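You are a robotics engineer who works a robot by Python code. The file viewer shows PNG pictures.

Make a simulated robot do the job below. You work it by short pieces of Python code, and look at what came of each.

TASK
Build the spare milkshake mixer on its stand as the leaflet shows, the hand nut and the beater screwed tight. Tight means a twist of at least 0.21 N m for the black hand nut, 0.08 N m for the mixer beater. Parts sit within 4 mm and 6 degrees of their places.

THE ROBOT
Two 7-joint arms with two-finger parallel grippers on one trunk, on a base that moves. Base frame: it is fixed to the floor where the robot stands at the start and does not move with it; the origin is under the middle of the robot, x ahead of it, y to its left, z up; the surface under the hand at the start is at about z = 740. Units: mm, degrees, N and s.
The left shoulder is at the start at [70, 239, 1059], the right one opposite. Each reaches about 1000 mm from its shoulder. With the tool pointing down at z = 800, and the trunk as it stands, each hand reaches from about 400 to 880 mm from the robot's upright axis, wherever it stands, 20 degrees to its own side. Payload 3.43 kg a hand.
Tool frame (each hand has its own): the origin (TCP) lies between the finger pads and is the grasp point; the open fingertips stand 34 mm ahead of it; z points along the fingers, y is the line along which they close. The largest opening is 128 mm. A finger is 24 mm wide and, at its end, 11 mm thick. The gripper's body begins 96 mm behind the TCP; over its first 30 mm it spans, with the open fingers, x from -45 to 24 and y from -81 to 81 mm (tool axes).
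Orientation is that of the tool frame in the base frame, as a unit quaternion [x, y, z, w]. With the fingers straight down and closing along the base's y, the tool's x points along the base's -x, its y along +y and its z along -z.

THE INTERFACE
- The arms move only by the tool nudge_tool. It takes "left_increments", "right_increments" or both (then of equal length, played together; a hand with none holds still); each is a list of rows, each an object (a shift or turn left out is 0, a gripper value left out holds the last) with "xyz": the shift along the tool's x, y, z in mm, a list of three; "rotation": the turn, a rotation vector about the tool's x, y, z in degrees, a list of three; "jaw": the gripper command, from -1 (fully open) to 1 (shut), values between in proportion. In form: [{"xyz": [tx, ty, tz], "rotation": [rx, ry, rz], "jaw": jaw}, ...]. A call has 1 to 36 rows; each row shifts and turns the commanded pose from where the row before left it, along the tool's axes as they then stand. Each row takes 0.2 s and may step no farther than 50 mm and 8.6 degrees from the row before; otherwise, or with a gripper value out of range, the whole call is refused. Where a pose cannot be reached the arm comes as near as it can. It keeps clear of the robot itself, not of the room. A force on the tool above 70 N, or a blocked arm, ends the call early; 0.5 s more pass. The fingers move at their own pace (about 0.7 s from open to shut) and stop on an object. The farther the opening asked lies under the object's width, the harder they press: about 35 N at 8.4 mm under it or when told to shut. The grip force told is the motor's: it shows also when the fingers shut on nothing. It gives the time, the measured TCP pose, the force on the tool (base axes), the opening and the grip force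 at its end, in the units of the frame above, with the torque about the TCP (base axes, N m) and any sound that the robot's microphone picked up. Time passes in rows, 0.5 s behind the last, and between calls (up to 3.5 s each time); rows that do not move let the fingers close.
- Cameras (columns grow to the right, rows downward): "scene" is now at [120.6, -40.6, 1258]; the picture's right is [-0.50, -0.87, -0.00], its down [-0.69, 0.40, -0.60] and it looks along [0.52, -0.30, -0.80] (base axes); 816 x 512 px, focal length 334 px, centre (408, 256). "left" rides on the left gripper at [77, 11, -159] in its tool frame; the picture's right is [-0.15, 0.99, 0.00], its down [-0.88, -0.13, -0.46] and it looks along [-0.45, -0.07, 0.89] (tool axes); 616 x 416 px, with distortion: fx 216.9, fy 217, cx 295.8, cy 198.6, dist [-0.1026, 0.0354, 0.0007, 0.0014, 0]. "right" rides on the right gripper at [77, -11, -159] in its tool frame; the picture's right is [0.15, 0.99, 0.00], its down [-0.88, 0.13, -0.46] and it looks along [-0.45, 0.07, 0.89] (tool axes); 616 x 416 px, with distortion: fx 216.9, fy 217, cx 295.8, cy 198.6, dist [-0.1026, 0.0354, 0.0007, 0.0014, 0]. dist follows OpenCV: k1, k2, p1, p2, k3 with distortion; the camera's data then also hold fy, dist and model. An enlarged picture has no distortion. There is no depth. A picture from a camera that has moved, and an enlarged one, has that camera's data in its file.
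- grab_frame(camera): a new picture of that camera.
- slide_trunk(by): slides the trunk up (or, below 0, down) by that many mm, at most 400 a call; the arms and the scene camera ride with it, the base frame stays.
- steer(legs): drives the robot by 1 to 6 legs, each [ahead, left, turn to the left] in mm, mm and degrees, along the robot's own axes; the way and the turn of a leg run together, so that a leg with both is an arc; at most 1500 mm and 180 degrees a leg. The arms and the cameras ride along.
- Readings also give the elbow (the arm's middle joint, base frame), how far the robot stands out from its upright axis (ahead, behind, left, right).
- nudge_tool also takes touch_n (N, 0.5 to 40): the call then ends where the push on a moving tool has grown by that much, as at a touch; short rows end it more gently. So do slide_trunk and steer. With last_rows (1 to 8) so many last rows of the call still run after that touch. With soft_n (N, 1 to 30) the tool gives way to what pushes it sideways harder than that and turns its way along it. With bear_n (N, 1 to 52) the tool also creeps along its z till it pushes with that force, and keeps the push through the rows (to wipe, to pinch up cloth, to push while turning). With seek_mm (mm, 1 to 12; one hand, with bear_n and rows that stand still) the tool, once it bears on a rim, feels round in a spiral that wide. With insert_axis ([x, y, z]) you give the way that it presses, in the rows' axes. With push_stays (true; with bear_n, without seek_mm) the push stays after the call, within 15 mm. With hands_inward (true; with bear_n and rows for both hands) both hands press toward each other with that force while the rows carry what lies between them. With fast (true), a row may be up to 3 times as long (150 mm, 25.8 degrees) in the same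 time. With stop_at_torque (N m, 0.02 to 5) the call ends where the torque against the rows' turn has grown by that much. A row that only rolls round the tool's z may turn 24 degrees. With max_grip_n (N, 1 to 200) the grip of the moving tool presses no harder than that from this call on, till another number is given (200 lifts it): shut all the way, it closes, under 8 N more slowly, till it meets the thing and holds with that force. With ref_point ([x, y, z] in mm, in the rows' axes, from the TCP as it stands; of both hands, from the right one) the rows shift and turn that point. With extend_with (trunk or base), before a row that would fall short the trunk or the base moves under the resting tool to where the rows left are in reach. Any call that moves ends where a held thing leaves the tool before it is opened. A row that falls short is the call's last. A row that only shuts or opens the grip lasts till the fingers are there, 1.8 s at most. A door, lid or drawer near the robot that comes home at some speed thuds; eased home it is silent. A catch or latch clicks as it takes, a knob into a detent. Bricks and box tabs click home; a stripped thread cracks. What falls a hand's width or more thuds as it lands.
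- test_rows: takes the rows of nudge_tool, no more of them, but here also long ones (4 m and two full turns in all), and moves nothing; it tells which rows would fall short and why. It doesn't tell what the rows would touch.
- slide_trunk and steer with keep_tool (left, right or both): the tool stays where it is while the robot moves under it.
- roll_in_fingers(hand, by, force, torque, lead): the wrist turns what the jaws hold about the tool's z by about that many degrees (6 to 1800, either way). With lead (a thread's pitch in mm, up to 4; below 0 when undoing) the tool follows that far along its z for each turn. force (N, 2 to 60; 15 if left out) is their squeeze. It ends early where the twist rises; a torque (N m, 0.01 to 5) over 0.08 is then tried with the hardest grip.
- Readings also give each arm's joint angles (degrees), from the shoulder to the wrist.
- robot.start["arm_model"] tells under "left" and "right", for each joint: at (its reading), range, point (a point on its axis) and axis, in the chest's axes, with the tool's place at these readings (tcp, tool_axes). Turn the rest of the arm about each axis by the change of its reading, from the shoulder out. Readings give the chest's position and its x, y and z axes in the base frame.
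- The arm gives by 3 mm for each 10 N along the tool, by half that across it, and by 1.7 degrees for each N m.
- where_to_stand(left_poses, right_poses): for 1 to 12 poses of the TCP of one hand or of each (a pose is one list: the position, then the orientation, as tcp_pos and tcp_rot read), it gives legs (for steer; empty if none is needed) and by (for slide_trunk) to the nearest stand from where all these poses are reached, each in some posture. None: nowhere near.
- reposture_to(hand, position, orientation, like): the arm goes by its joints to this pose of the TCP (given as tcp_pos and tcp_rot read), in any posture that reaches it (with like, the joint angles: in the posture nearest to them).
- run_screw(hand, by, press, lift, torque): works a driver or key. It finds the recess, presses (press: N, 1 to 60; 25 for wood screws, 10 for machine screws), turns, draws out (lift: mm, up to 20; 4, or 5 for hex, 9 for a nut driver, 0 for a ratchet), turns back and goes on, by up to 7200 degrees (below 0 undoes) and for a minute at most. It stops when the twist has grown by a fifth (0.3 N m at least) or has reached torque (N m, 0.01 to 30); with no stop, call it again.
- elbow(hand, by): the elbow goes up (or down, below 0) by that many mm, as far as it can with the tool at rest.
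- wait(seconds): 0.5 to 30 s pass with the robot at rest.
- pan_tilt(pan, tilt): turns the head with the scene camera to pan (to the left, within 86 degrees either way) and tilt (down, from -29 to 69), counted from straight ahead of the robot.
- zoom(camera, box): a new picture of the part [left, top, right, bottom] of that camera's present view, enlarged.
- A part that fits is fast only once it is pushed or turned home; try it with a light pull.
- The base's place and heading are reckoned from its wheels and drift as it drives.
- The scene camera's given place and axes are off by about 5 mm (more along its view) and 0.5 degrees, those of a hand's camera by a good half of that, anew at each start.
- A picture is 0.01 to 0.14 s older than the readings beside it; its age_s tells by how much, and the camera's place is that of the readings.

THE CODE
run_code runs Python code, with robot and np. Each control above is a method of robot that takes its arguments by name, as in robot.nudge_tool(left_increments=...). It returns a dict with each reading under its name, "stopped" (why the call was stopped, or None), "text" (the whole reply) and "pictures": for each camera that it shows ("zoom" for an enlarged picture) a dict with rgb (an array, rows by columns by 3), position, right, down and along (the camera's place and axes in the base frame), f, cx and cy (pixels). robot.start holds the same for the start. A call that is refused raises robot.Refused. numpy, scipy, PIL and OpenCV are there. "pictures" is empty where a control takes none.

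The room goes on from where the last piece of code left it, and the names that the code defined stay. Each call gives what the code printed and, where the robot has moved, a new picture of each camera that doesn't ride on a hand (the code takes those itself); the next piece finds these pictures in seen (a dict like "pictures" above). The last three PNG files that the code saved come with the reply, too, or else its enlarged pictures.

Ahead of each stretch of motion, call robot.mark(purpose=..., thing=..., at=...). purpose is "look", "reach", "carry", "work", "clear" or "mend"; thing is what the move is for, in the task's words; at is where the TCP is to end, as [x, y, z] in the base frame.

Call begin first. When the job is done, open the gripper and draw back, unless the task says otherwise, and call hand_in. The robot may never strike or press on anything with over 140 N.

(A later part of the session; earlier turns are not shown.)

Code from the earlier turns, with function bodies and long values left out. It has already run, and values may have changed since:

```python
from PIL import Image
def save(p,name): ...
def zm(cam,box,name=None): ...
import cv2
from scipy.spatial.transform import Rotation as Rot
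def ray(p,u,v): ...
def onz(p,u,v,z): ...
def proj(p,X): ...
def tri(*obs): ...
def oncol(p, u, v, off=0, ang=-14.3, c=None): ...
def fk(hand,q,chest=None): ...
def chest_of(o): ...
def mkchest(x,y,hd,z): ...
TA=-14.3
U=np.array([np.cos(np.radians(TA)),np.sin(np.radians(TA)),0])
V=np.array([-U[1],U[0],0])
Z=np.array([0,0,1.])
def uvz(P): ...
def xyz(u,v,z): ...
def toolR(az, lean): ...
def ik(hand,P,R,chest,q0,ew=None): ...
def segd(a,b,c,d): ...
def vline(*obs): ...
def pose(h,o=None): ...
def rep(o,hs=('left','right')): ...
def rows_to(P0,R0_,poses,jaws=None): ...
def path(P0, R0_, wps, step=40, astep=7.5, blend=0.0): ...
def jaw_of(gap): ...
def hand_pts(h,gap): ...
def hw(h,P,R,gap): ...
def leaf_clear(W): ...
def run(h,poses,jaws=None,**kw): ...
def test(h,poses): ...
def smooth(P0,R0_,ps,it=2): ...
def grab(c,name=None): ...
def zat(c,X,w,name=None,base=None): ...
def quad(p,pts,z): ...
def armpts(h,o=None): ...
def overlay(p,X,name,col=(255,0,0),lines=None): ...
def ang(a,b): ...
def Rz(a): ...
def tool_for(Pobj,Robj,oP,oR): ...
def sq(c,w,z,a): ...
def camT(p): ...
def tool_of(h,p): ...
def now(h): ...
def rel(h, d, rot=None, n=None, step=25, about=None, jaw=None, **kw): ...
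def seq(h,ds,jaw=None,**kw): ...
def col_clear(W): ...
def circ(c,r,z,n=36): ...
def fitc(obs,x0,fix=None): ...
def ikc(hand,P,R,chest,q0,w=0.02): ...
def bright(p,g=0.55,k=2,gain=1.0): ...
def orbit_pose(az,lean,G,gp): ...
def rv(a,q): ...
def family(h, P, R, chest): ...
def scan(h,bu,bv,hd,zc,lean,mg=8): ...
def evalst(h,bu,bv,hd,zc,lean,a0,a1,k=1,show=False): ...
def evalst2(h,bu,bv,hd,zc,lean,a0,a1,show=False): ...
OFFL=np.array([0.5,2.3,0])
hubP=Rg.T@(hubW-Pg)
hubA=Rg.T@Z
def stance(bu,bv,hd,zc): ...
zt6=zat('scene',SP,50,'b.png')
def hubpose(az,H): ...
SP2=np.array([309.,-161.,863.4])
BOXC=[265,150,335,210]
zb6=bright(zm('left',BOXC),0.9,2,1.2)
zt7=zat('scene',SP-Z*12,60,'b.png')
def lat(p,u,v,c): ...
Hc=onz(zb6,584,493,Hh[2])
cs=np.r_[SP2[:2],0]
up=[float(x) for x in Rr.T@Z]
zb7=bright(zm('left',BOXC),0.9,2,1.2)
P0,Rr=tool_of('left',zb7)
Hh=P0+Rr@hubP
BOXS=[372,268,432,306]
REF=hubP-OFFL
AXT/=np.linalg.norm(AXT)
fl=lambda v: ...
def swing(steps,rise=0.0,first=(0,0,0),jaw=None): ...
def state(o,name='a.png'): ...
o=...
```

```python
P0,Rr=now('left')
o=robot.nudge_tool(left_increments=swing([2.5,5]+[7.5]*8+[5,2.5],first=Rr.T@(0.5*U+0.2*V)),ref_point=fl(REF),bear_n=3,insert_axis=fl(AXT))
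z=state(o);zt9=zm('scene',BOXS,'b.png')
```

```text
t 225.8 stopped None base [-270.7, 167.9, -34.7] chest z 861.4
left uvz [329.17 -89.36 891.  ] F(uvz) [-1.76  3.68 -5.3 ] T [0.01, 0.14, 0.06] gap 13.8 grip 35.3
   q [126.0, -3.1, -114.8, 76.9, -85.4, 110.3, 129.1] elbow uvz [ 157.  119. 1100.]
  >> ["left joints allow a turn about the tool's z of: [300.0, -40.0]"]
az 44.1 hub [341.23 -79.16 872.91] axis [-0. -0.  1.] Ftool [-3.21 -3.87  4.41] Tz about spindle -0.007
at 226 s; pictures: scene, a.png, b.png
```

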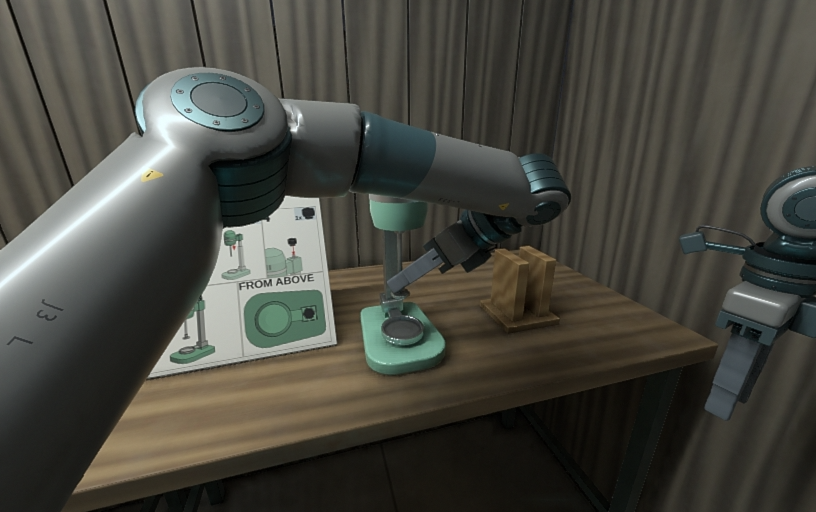

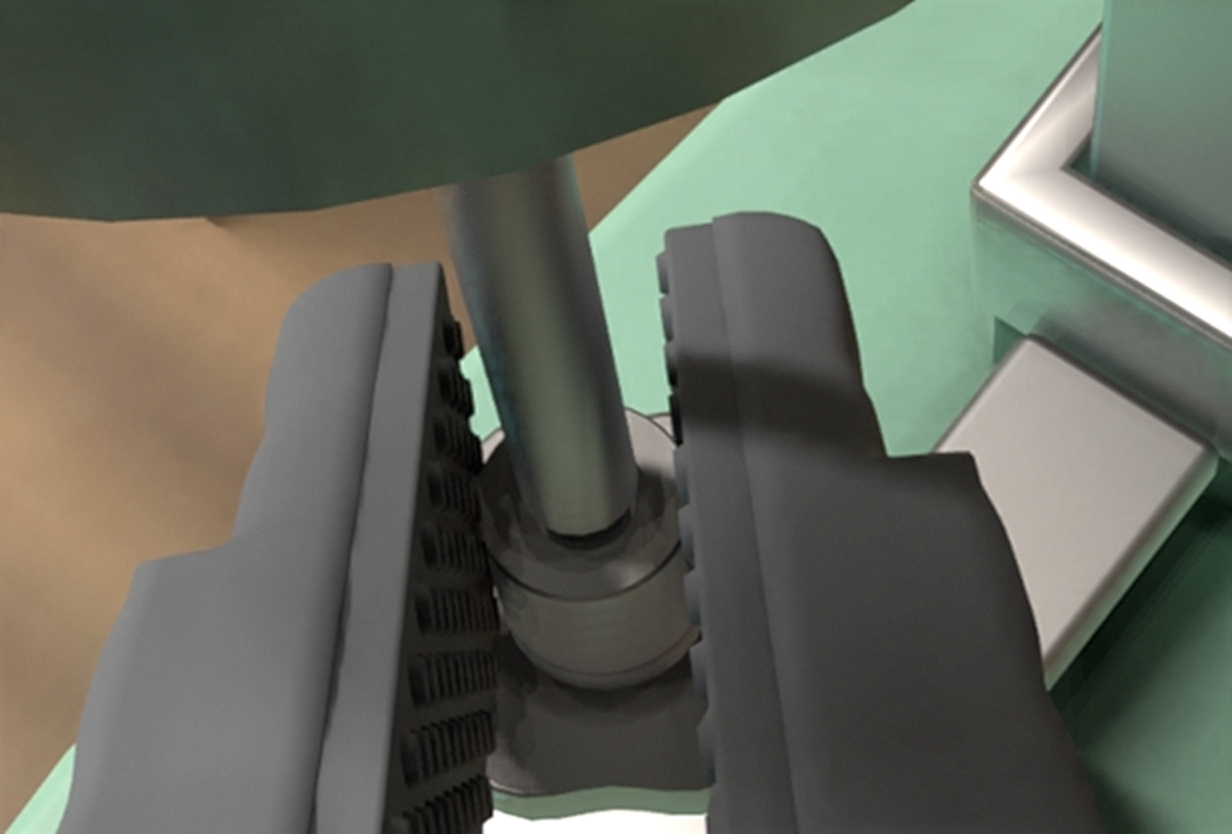

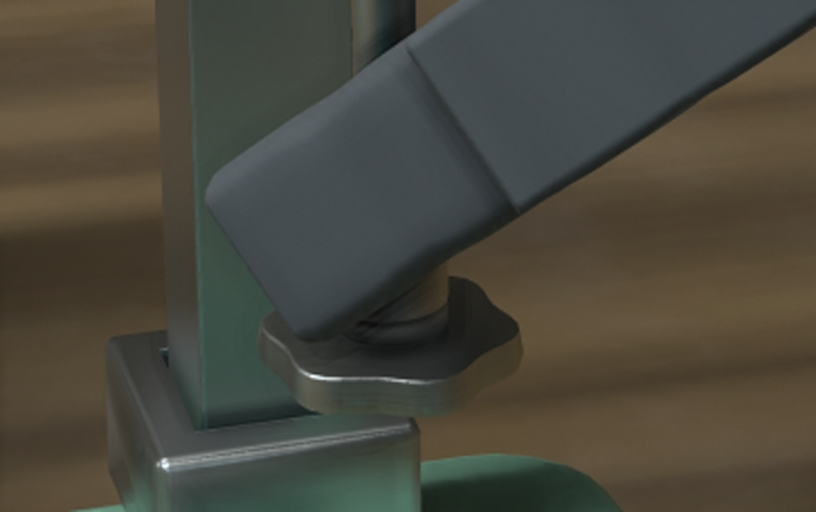

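```python
o=seq('left',[-0.25*U+0.5*V-1.1*Z,-1.0*Z,[0,0,0],[0,0,0],[0,0,0]])
z=state(o);zt9=zm('scene',BOXS,'b.png')
```

```text
t 226.9 stopped None base [-270.6, 167.9, -34.7] chest z 862.8
left uvz [329.08 -89.39 890.9 ] F(uvz) [2.39 2.36 1.5 ] T [0.06, 0.01, 0.01] gap 13.8 grip 35.2
   q [127.8, -4.1, -117.8, 77.1, -83.0, 107.7, 129.0] elbow uvz [ 148.  116. 1111.]
  >> ["left joints allow a turn about the tool's z of: [300.0, -40.0]"]
t 226.9 stopped None base [-270.6, 167.9, -34.7] chest z 862.8
left uvz [329.08 -89.39 890.9 ] F(uvz) [2.39 2.36 1.5 ] T [0.06, 0.01, 0.01] gap 13.8 grip 35.2
   q [127.8, -4.1, -117.8, 77.1, -83.0, 107.7, 129.0] elbow uvz [ 148.  116. 1111.]
  >> ["left joints allow a turn about the tool's z of: [300.0, -40.0]"]
az 43.9 hub [343.31 -78.57 872.33] axis [-0.01 -0.    1.  ] Ftool [ 3.31 -0.04  1.61] Tz about spindle 0.009
at 227 s; pictures: scene, a.png, b.png
```

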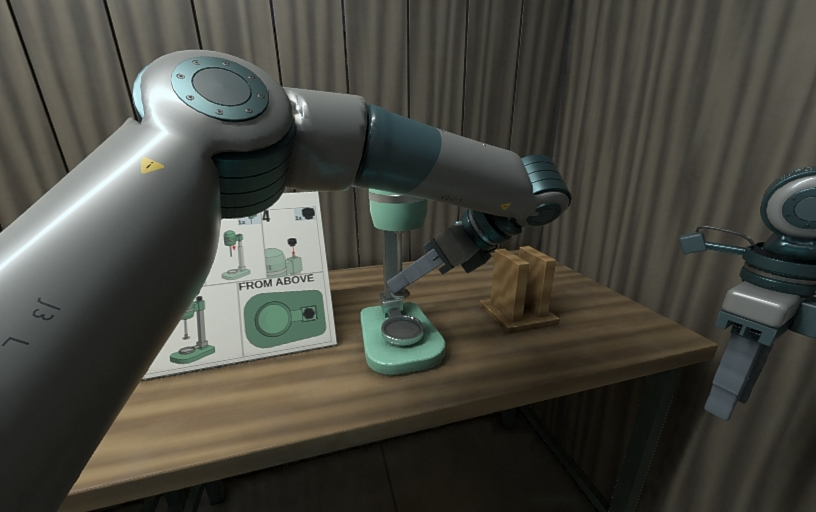

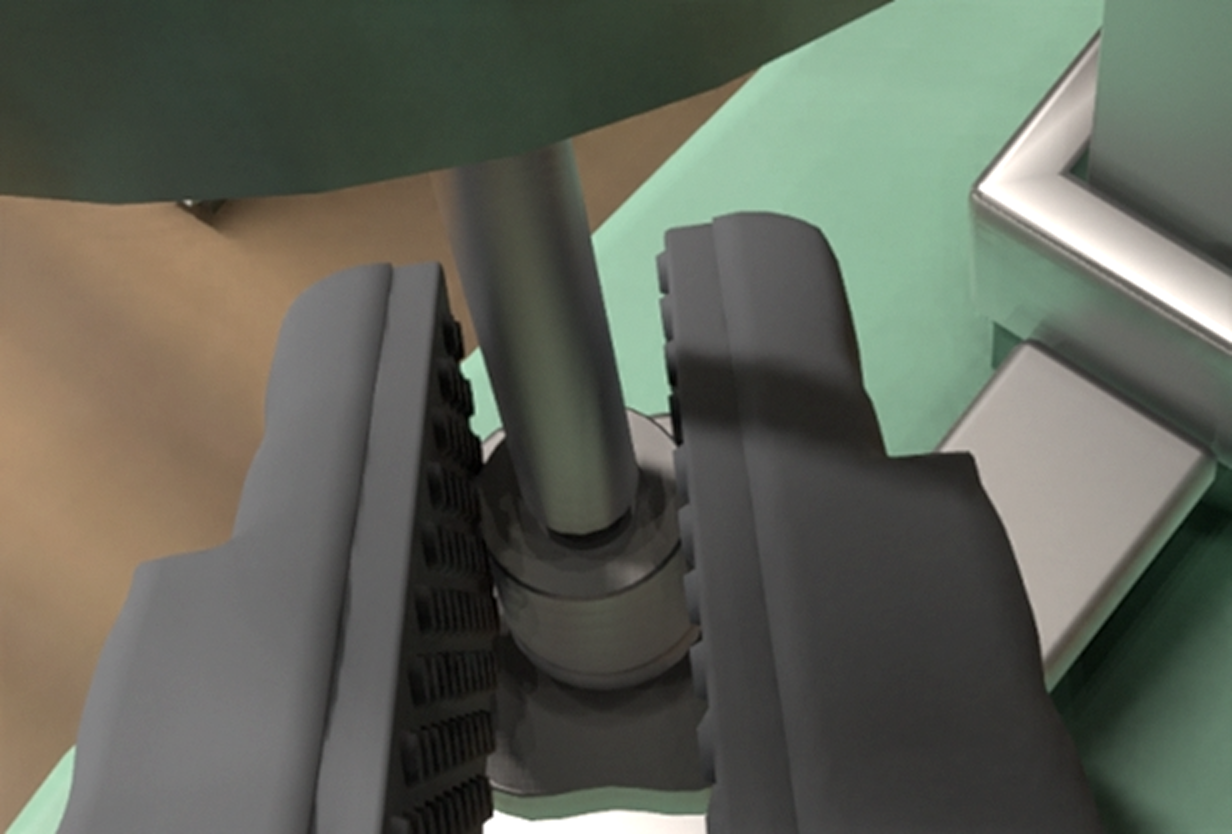

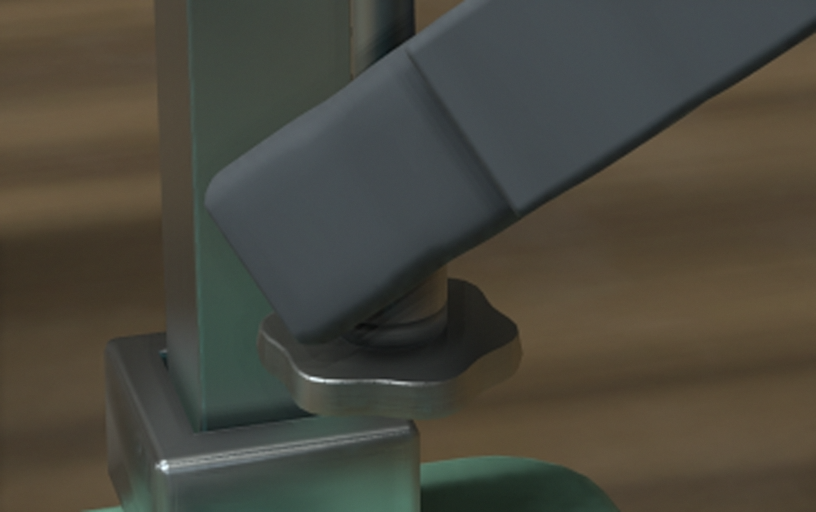

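```python
P0,Rr=now('left')
o=robot.nudge_tool(left_increments=[{'xyz':fl(Rr.T@(0.4*U+0.4*V-1.0*Z))},{},{},{}])
z=state(o,None);zt9=zm('scene',BOXS,'b.png')
```

```text
t 227.8 stopped None base [-270.7, 167.9, -34.7] chest z 862.7
left uvz [329.08 -89.39 890.9 ] F(uvz) [3.72 2.39 3.4 ] T [0.06, -0.06, 0.01] gap 13.8 grip 34.7
   q [128.6, -4.5, -119.1, 77.1, -81.9, 106.6, 128.9] elbow uvz [ 146.  112. 1112.]
  >> ["left joints allow a turn about the tool's z of: [300.0, -40.0]"]
az 43.8 hub [343.02 -79.47 873.1 ] axis [-0.01 -0.    1.  ] Ftool [5.39 0.88 1.16] Tz about spindle 0.025
at 228 s; pictures: scene, b.png
```

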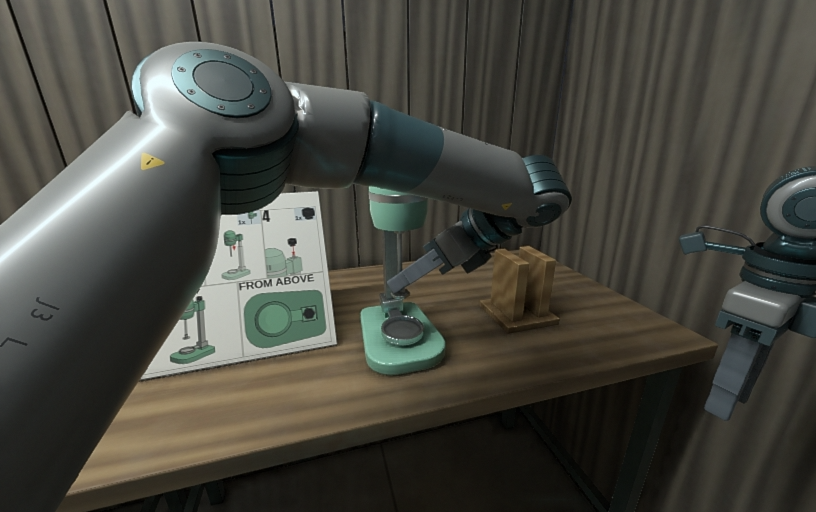

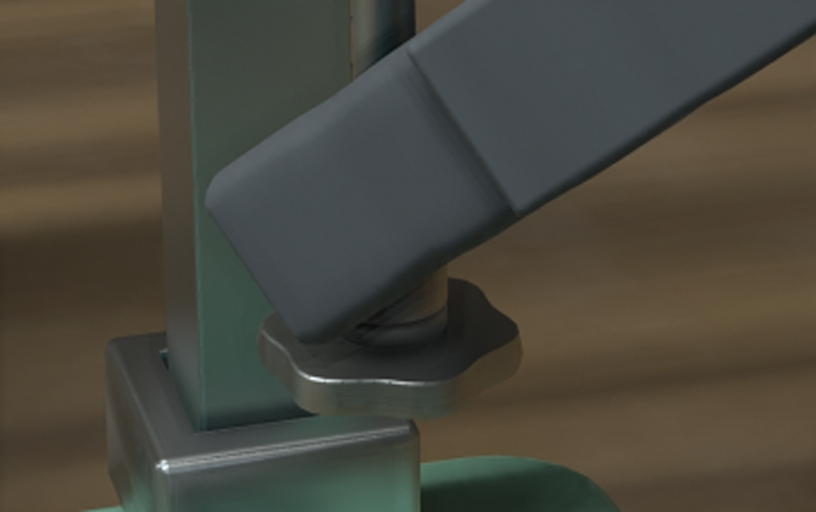

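```python
P0,Rr=now('left')
o=robot.nudge_tool(left_increments=[{'xyz':fl(Rr.T@(0.9*U+0.6*V-1.3*Z))},{},{},{}])
z=state(o,None);zt10=zm('scene',BOXS,'b.png')
def shift(a,b,box):
    x0,y0,x1,y1=box;A=cv2.cvtColor(a['rgb'],cv2.COLOR_RGB2GRAY).astype(np.float32);B=cv2.cvtColor(b['rgb'],cv2.COLOR_RGB2GRAY).astype(np.float32)
    r=cv2.matchTemplate(B[y0-20:y1+20,x0-20:x1+20],A[y0:y1,x0:x1],cv2.TM_CCOEFF_NORMED);j,i=np.unravel_index(r.argmax(),r.shape);return i-20,j-20,round(float(r.max()),2)
print('disc',shift(zt9,zt10,(280,350,520,410)),'sleeve',shift(zt9,zt10,(100,420,430,490)))
```

```text
t 228.7 stopped None base [-270.7, 167.9, -34.7] chest z 861.8
left uvz [329.29 -89.44 890.6 ] F(uvz) [1.59 1.85 7.4 ] T [0.1, -0.08, 0.05] gap 13.8 grip 34.7
   q [128.5, -4.5, -119.2, 77.1, -82.1, 106.6, 129.0] elbow uvz [ 145.  113. 1114.]
  >> ["left joints allow a turn about the tool's z of: [300.0, -40.0]"]
az 43.8 hub [342.56 -80.48 871.85] axis [-0.01 -0.    1.  ] Ftool [ 7.25 -0.18 -2.85] Tz about spindle 0.046
disc (np.int64(-2), np.int64(2), 0.98) sleeve (np.int64(-1), np.int64(1), 0.98)
at 229 s; pictures: scene, b.png
```

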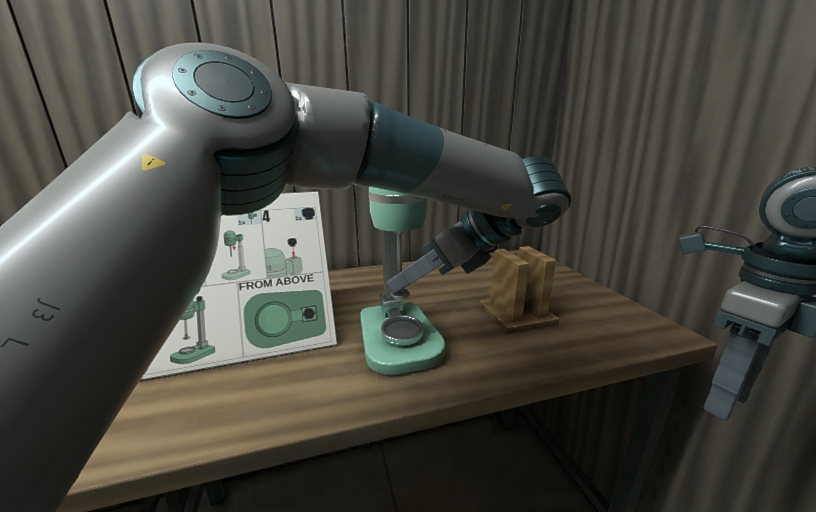

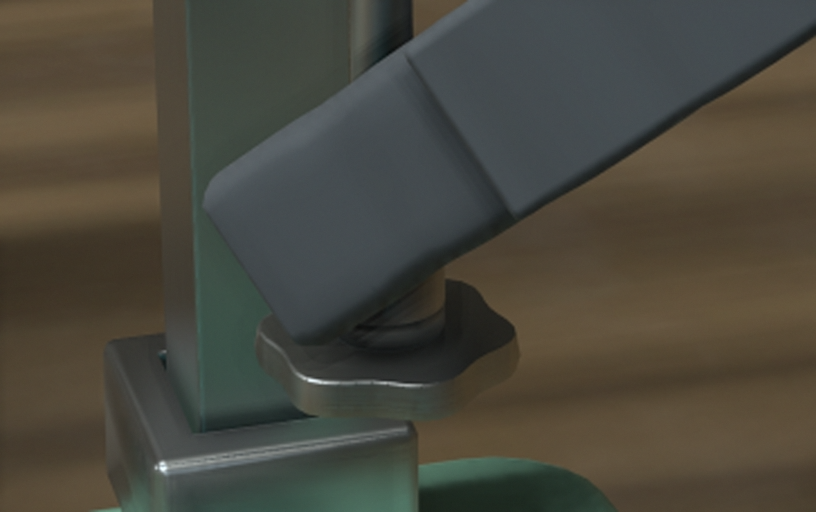

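```python
P0,Rr=now('left')
FW=[3,6]+[8.25]*16+[6,3];print(sum(FW))
BK=[-s for s in FW]
rows=[{'xyz':fl(Rr.T@(2.2*Z+0.2*U+0.2*V))},{'jaw':jaw_of(38)}]+swing(BK)
o=robot.nudge_tool(left_increments=rows,ref_point=fl(REF))
z=state(o);zt9=zm('scene',BOXS,'b.png')
```

```text
150.0
t 233.9 stopped None base [-270.7, 167.9, -34.7] chest z 862.9
left uvz [345.85 -61.27 889.5 ] F(uvz) [ 0.54 -0.89  0.2 ] T [-0.03, -0.01, 0.01] gap 37.5 grip 0.1
   q [106.8, 40.0, -88.6, 87.1, -46.7, 62.7, -41.0] elbow uvz [248. 408. 964.]
  >> ["left joints allow a turn about the tool's z of: [140.0, -250.0]"]
az -106.1 hub [339.08 -77.33 872.31] axis [0.01 0.   1.  ] Ftool [ 0.61 -0.76  0.42] Tz about spindle -0.003
at 234 s; pictures: scene, a.png, b.png
```

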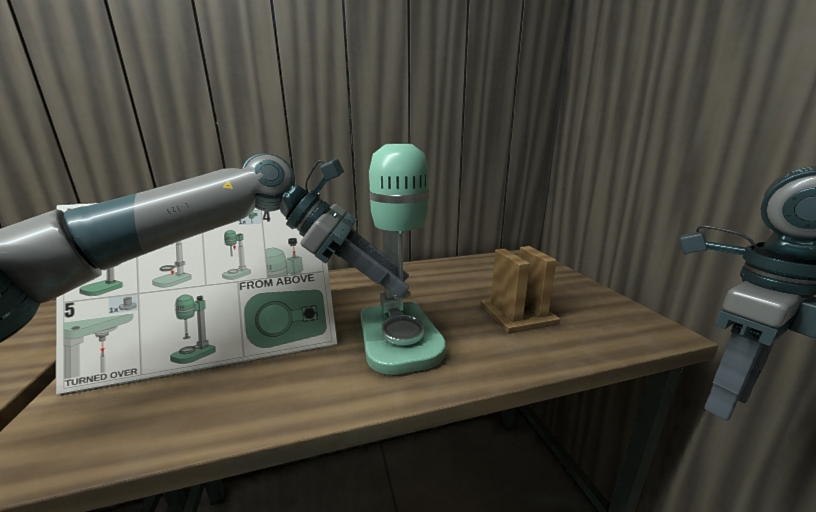

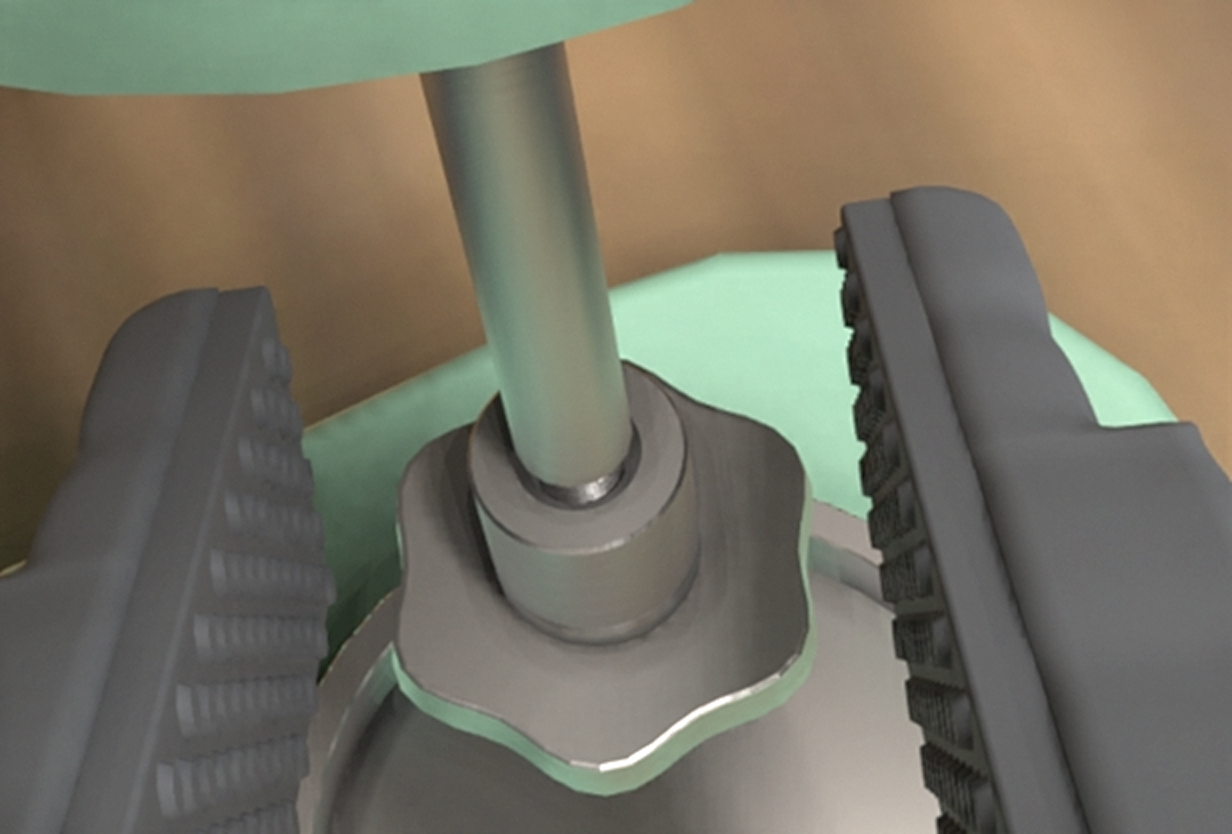

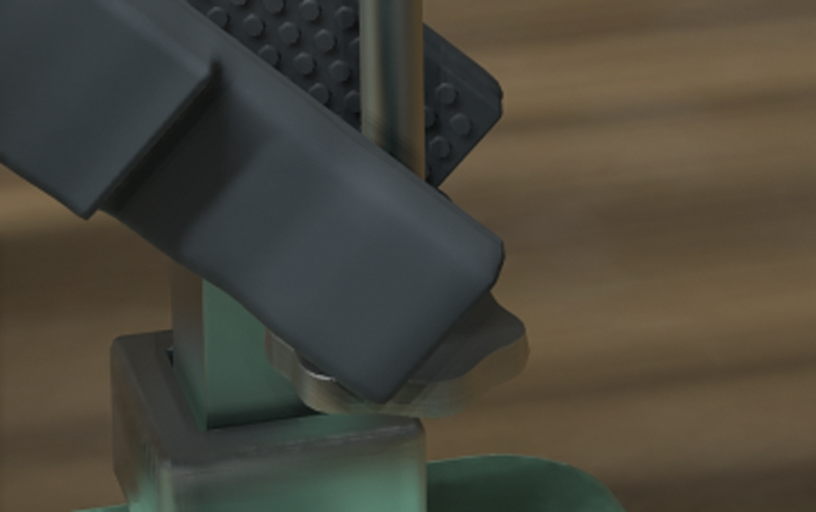

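```python
def ffs(s): return (0.6*U+0.3*V)*min(1,2*s)+(0.9*U+1.6*V)*max(0,2*s-1)
def stroke(R0_,steps,a0,rise=0.0,jaw=None):
    # a0: present angle along the stroke (0..150); adds the shift that keeps the hub centred
    rows=[];a=a0;R=R0_
    for s in steps:
        d=ffs((a+s)/150)-ffs(a/150)+Z*rise*s/360
        r={'rotation':fl(AXT*s),'xyz':fl(R.T@d)}
        if jaw is not None:r['jaw']=jaw
        rows.append(r);a+=s;R=R@Rot.from_rotvec(AXT*s,degrees=True).as_matrix()
    return rows
P0,Rr=tool_of('left',z);Hh=P0+Rr@hubP;d=onz(z,578,447,Hh[2])-Hh;print(uvz(d))
rows=[{'xyz':fl(Rr.T@d),'jaw':jaw_of(22)},{'jaw':jaw_of(11)},{}]+stroke(Rr,FW,0,rise=1.0)+[{},{}]
o=robot.nudge_tool(left_increments=rows,ref_point=fl(REF),stop_at_torque=0.15)
z=state(o);zt9=zm('scene',BOXS,'b.png')
```

```text
[-0.85 -3.44  0.  ]
t 239.3 stopped None base [-270.7, 168.0, -34.7] chest z 861.4
left uvz [329.91 -91.86 891.2 ] F(uvz) [-2.85  3.09  0.  ] T [0.08, 0.09, 0.05] gap 13.9 grip 10.7
   q [130.7, -6.1, -123.2, 76.6, -78.5, 103.5, 128.1] elbow uvz [ 133.  107. 1125.]
  >> ["left joints allow a turn about the tool's z of: [300.0, -40.0]"]
az 44.3 hub [343.16 -79.07 871.66] axis [-0.01 -0.    1.  ] Ftool [ 0.08 -4.2   0.09] Tz about spindle -0.024
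at 239 s; pictures: scene, a.png, b.png
```

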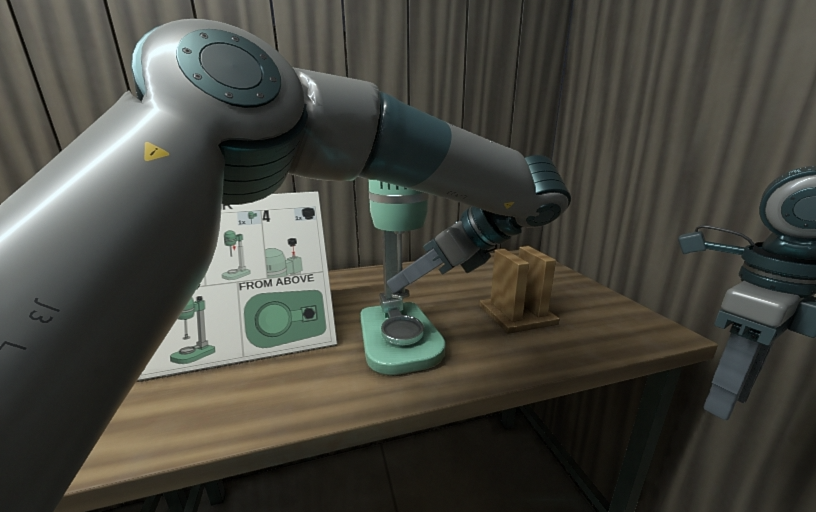

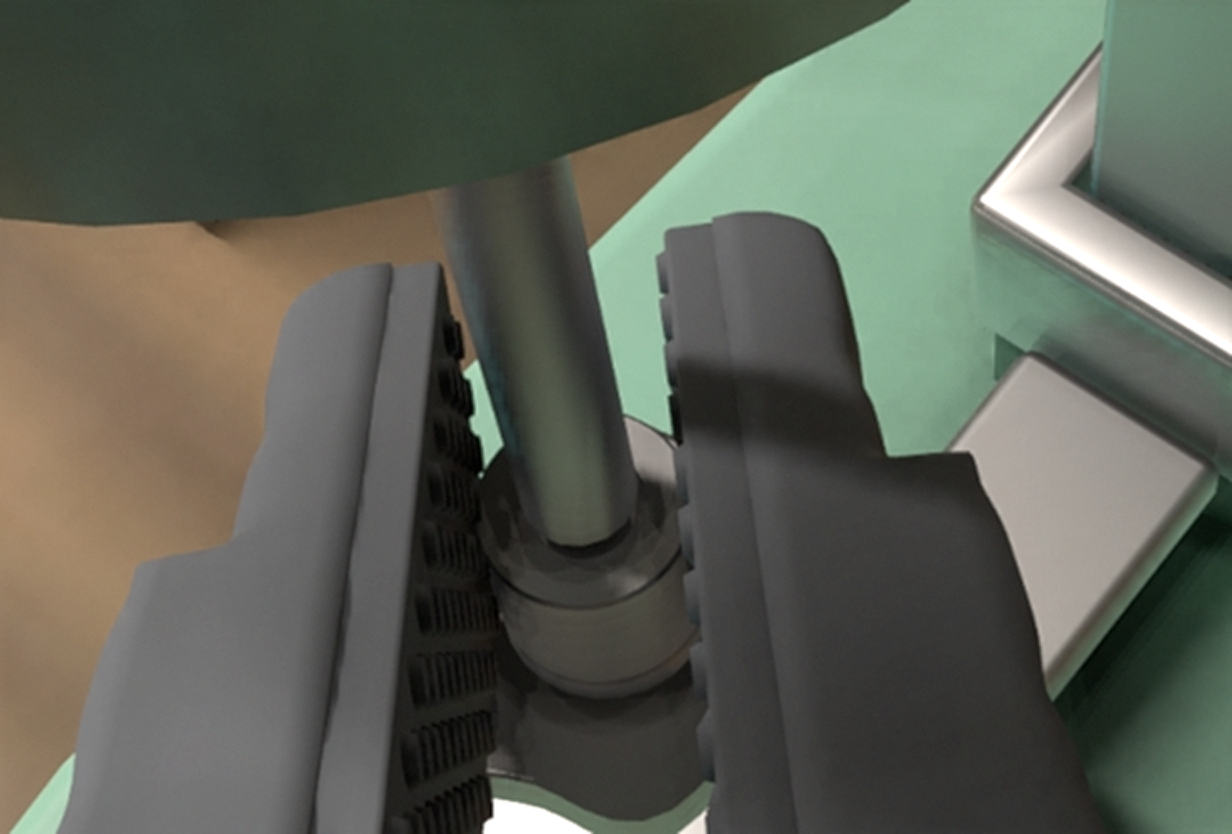

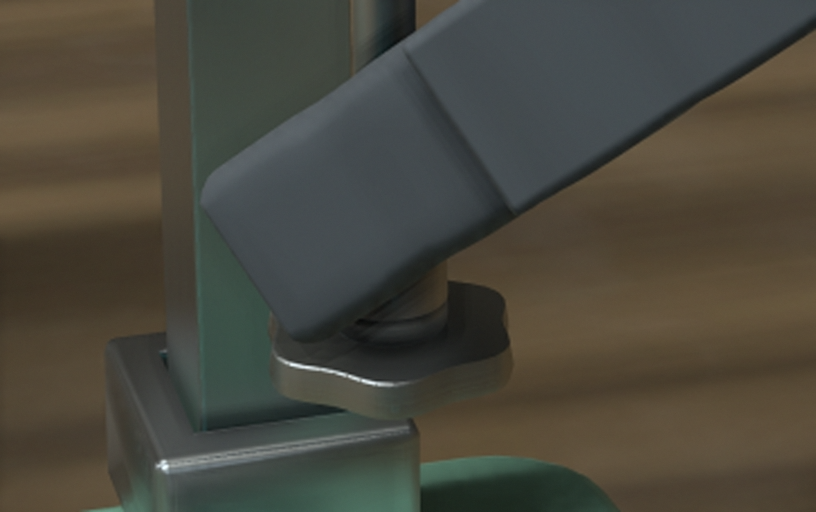

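```python
P0,Rr=now('left')
o=robot.nudge_tool(left_increments=[{'jaw':jaw_of(38)}]+stroke(Rr,BK,150),ref_point=fl(REF))
z=state(o);zA=z
P0,Rr=tool_of('left',z);Hh=P0+Rr@hubP
overlay(z,[Hh+7.2*np.array([np.cos(a),np.sin(a),0]) for a in np.linspace(0,6.28,24)],'a.png')
```

```text
t 244.6 stopped None base [-270.7, 167.9, -34.7] chest z 860.5
left uvz [345.97 -65.37 890.5 ] F(uvz) [0.36 0.2  0.5 ] T [-0.01, -0.02, -0.02] gap 37.9 grip 0.0
   q [108.1, 39.4, -90.4, 86.5, -45.4, 62.3, -41.6] elbow uvz [246. 403. 971.]
  >> ["left joints allow a turn about the tool's z of: [140.0, -250.0]"]
az -106.2 hub [340.52 -81.33 872.68] axis [0. 0. 1.] Ftool [ 0.2  -0.29 -0.54] Tz about spindle -0.025
at 245 s; pictures: scene, a.png
```

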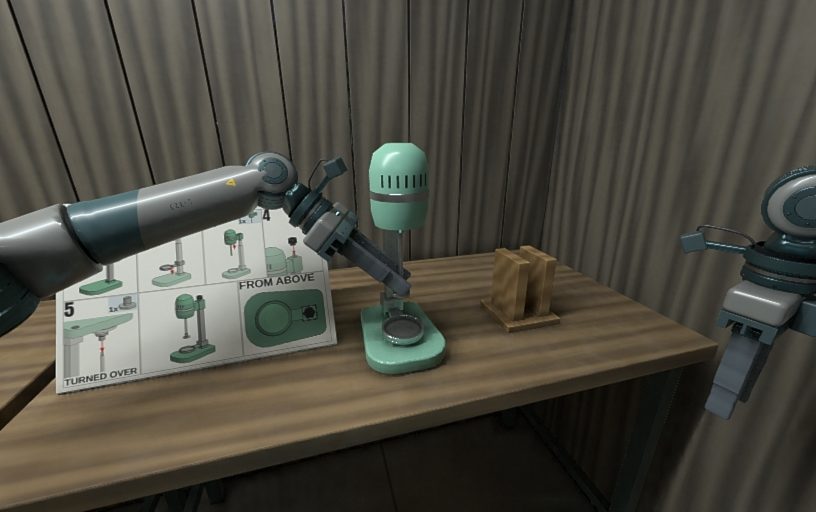

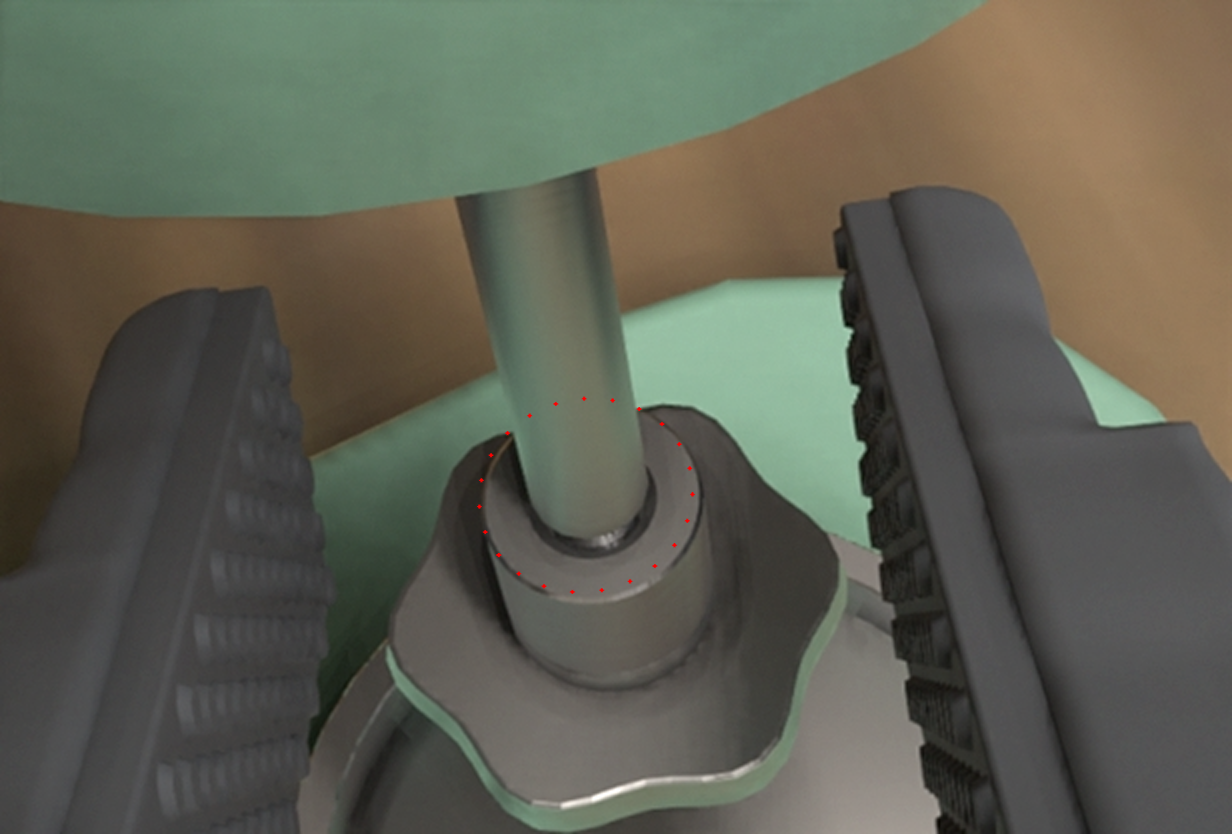

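```python
def ffs(s): return (0.6*U+0.3*V)*min(1,2*s)+(0.7*U+1.8*V)*max(0,2*s-1)
def hubpx(z):
    A=cv2.GaussianBlur(cv2.cvtColor(zA['rgb'],cv2.COLOR_RGB2GRAY).astype(np.float32),(0,0),2);B=cv2.GaussianBlur(cv2.cvtColor(z['rgb'],cv2.COLOR_RGB2GRAY).astype(np.float32),(0,0),2)
    r=cv2.matchTemplate(B[400:760,420:770],A[470:690,480:710],cv2.TM_CCOEFF_NORMED);j,i=np.unravel_index(r.argmax(),r.shape)
    return 592+i-60,502+j-70,float(r.max())
TOT=300
def fwd(z,gap=11,tq=0.15,steps=FW):
    u,v,c=hubpx(z);P0,Rr=tool_of('left',z);Hh=P0+Rr@hubP;d=onz(z,u,v,Hh[2])-Hh;print('hub px',u,v,round(c,2),uvz(d))
    assert c>0.8 and np.linalg.norm(d)<3
    if np.linalg.norm(d)<0.35:d*=0
    rows=[{'xyz':fl(Rr.T@d),'jaw':jaw_of(22)},{'jaw':jaw_of(gap)},{}]+stroke(Rr,steps,0,rise=1.0)+[{},{}]
    return robot.nudge_tool(left_increments=rows,ref_point=fl(REF),stop_at_torque=tq)
def back():
    P0,Rr=now('left')
    return robot.nudge_tool(left_increments=[{'jaw':jaw_of(38)}]+stroke(Rr,BK,150),ref_point=fl(REF))
ims=[]
for k in range(3):
    o=fwd(z);ze=state(o,None);ims+=[z['rgb'][300:,300:900],ze['rgb'][300:,300:900]]
    if o['stopped']: break
    TOT+=150
    o=back();z=state(o,None)
print(TOT)
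Image.fromarray(np.vstack([np.hstack(ims[0::2]),np.hstack(ims[1::2])])).resize((400*len(ims)//2,712)).save('a.png');save(z,'b.png')
```

```text
hub px 592 502 1.0 [-0.19  0.78  0.  ]
t 250.0 stopped None base [-270.6, 167.9, -34.7] chest z 862.4
left uvz [331.73 -92.12 890.7 ] F(uvz) [ 4.15 -0.9   0.1 ] T [-0.07, -0.17, -0.08] gap 14.1 grip 11.6
   q [132.4, -6.7, -125.6, 77.3, -76.3, 100.6, 128.1] elbow uvz [ 123.  105. 1132.]
  >> ["left joints allow a turn about the tool's z of: [300.0, -40.0]"]
az 43.7 hub [344.63 -80.47 871.65] axis [-0.01  0.01  1.  ] Ftool [1.57 3.54 1.75] Tz about spindle -0.019
t 255.5 stopped None base [-270.7, 167.9, -34.7] chest z 863.7
left uvz [344.68 -64.36 891.1 ] F(uvz) [ 0.15 -0.17 -0.2 ] T [-0.02, 0.0, 0.01] gap 38.1 grip 0.0
   q [108.0, 39.8, -90.7, 87.1, -45.4, 61.6, -42.2] elbow uvz [245. 410. 972.]
  >> ["left joints allow a turn about the tool's z of: [140.0, -250.0]"]
az -106.0 hub [339.49 -80.34 871.15] axis [-0.  0.  1.] Ftool [-0.07 -0.19  0.22] Tz about spindle 0.007
hub px 556 498 0.97 [ 1.92 -0.52  0.  ]
t 260.9 stopped None base [-270.7, 167.9, -34.7] chest z 862.5
left uvz [331.12 -91.34 890.  ] F(uvz) [ 1.35 -2.44  0.5 ] T [-0.01, 0.05, -0.05] gap 14.3 grip 11.6
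   q [133.9, -8.1, -128.7, 76.8, -73.6, 98.0, 126.9] elbow uvz [ 113.  101. 1140.]
  >> ["left joints allow a turn about the tool's z of: [300.0, -50.0]"]
az 43.7 hub [344.86 -80.79 871.5 ] axis [-0.    0.01  1.  ] Ftool [-0.11  2.7  -0.87] Tz about spindle -0.003
t 265.9 stopped None base [-270.7, 167.9, -34.7] chest z 863.2
left uvz [346.67 -65.71 890.  ] F(uvz) [-0.24 -1.09 -1.1 ] T [0.01, 0.01, -0.02] gap 38.2 grip 0.1
   q [109.1, 39.6, -92.4, 86.7, -44.2, 61.1, -42.8] elbow uvz [242. 407. 977.]
  >> ["left joints allow a turn about the tool's z of: [140.0, -250.0]"]
az -106.0 hub [341.27 -80.31 871.31] axis [0. 0. 1.] Ftool [-0.12 -0.07  1.56] Tz about spindle -0.021
hub px 573 494 0.98 [ 0.76 -0.31  0.  ]
t 271.4 stopped None base [-270.7, 167.9, -34.7] chest z 862.1
left uvz [332.36 -92.57 891.8 ] F(uvz) [ 0.25 -0.97  3.4 ] T [-0.05, -0.04, -0.03] gap 13.9 grip 9.7
   q [134.1, -8.6, -129.3, 76.3, -73.1, 98.0, 126.4] elbow uvz [ 112.   94. 1142.]
  >> ["left joints allow a turn about the tool's z of: [300.0, -50.0]"]
az 44.0 hub [344.9  -81.64 873.08] axis [-0.01  0.    1.  ] Ftool [ 2.28  0.88 -2.57] Tz about spindle -0.015
t 276.2 stopped None base [-270.7, 167.9, -34.7] chest z 862.3
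left uvz [348.85 -65.36 890.7 ] F(uvz) [ 0.22 -0.46 -0.5 ] T [0.01, 0.0, 0.0] gap 37.8 grip 0.0
   q [109.8, 39.3, -93.6, 86.1, -42.9, 61.0, -43.7] elbow uvz [244. 405. 981.]
  >> ["left joints allow a turn about the tool's z of: [140.0, -250.0]"]
az -106.3 hub [341.29 -81.95 872.67] axis [0.01 0.   1.  ] Ftool [-0.14 -0.34  0.61] Tz about spindle -0.006
750
at 276 s; pictures: scene, a.png, b.png
```

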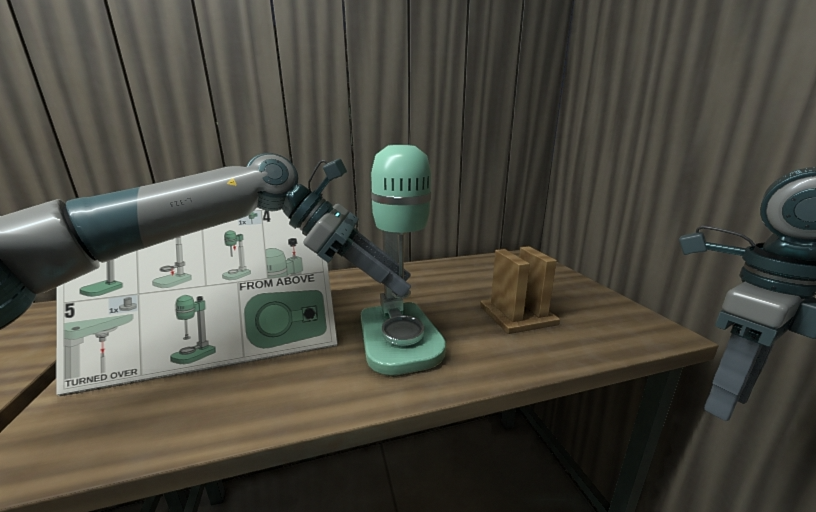

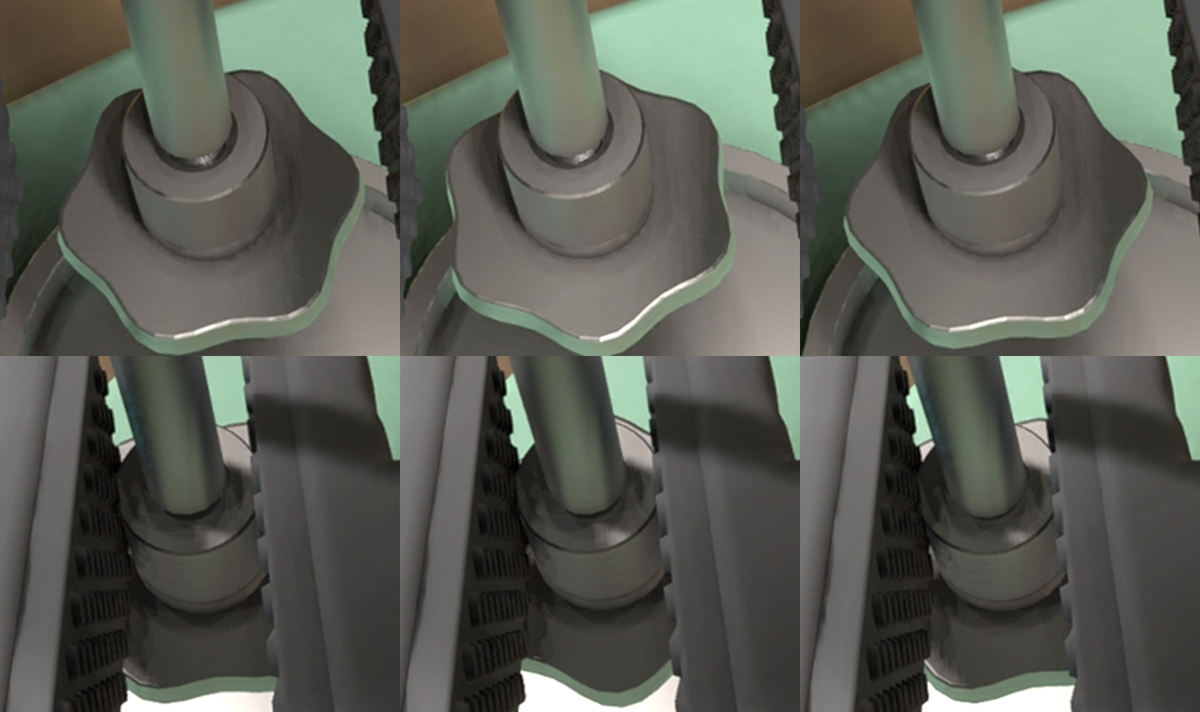

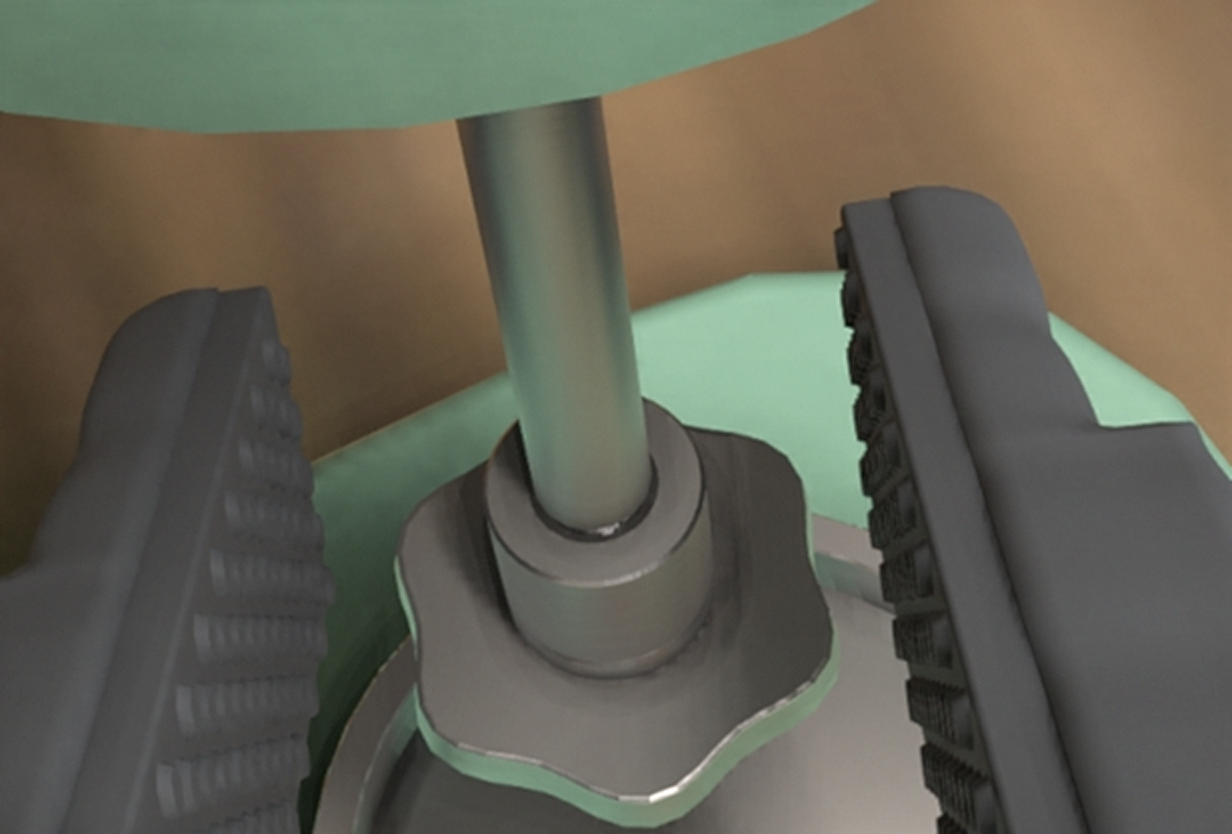

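```python
zm1=zm('scene',[300,135,500,260],'a.png')
zm2=zm('scene',[300,255,500,380],'b.png')
def lat2(p,u,v,c): a=lat(p,u,v,c);return a[:2]
```

```text
at 276 s; pictures: a.png, b.png
```

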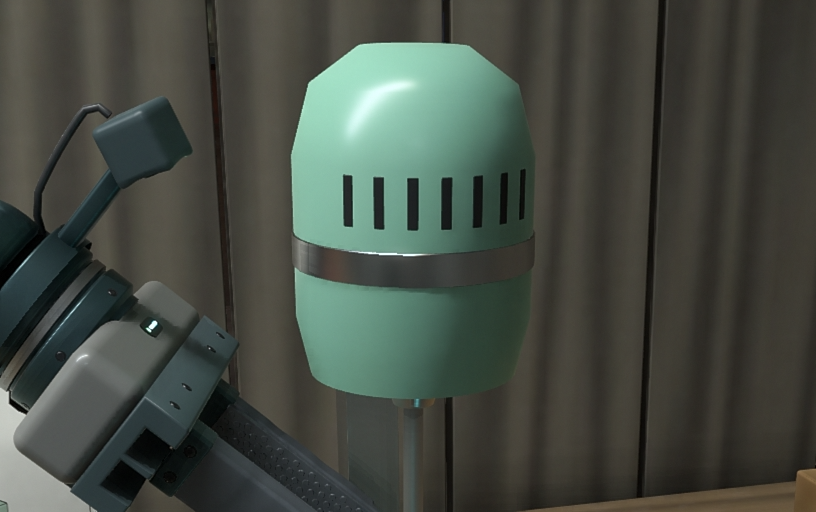

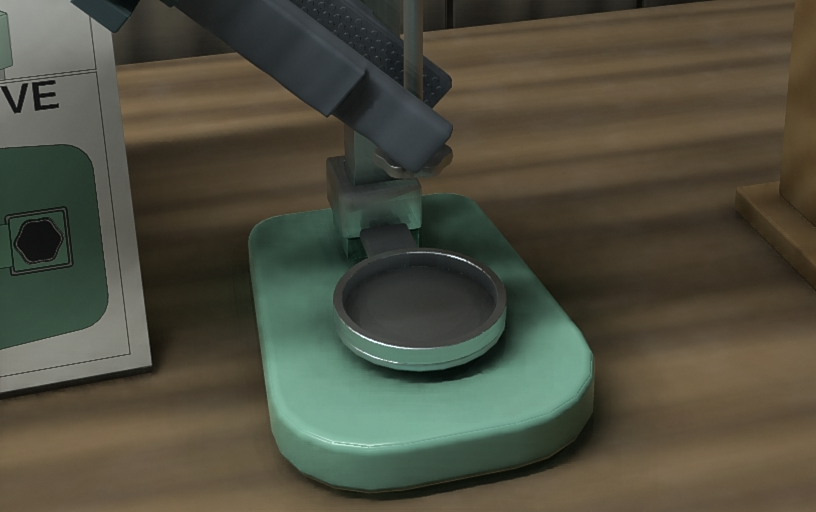

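```python
cs=np.r_[SP2[:2],0]
for nm,p,q_ in[('top',zm1,(413.5,44)),('upper',zm1,(413,156)),('band',zm1,(413.5,250)),('bottom',zm1,(413.5,375)),('spindle',zm1,(413,480)),('spindle low',zm2,(413.5,60)),('dish',zm2,(420,298))]: print(nm,lat2(p,*q_,cs))
print('dish',uvz(onz(zm2,420,297,789)),np.linalg.norm(onz(zm2,333,300,789)-onz(zm2,507,300,789)))
cc=cs+89.5*U
print('column top',lat2(zm1,336,420,cc),lat2(zm1,399,480,cc),'column low',lat2(zm2,344,140,cc),'sleeve',lat2(zm2,327,163,cc),lat2(zm2,421,185,cc))
print('foot',uvz([onz(zm2,*q,755) for q in[(249,245),(270,410),(470,205),(588,350)]]))
```

```text
top (-4.03, 1094.3)
upper (-3.54, 1055.1)
band (-3.45, 1020.4)
bottom (-3.07, 971.7)
spindle (-2.53, 928.2)
spindle low (-2.49, 898.0)
dish (-4.45, 785.3)
dish [333.17 -82.71 789.  ] 75.05671869421704
column top (10.19, 927.0) (-18.44, 897.2) column low (9.24, 820.3) sleeve (17.85, 808.3) (-28.14, 795.0)
foot [[ 455.93  -24.72  755.  ]
 [ 318.67  -13.54  755.  ]
 [ 465.39 -145.86  755.  ]
 [ 322.47 -157.63  755.  ]]
at 276 s; pictures: none, as the robot has not moved
```

```python
def pair(z,ze): Image.fromarray(np.hstack([z['rgb'][300:,300:900],ze['rgb'][300:,300:900]])).save('a.png')
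o=fwd(z,tq=0.13);ze=state(o,None);pair(z,ze)
```

```text
hub px 593 488 0.96 [-0.64 -0.15  0.  ]
t 281.6 stopped None base [-270.7, 167.9, -34.7] chest z 861.8
left uvz [331.08 -91.97 892.6 ] F(uvz) [ 1.89 -0.55  2.8 ] T [-0.01, -0.03, -0.04] gap 13.4 grip 9.7
   q [134.4, -8.6, -129.5, 76.7, -73.0, 97.5, 126.6] elbow uvz [ 112.   96. 1142.]
  >> ["left joints allow a turn about the tool's z of: [300.0, -50.0]"]
az 43.6 hub [346.05 -82.5  871.85] axis [-0.01  0.    1.  ] Ftool [ 2.77  1.73 -1.04] Tz about spindle -0.01
at 282 s; pictures: scene, a.png
```

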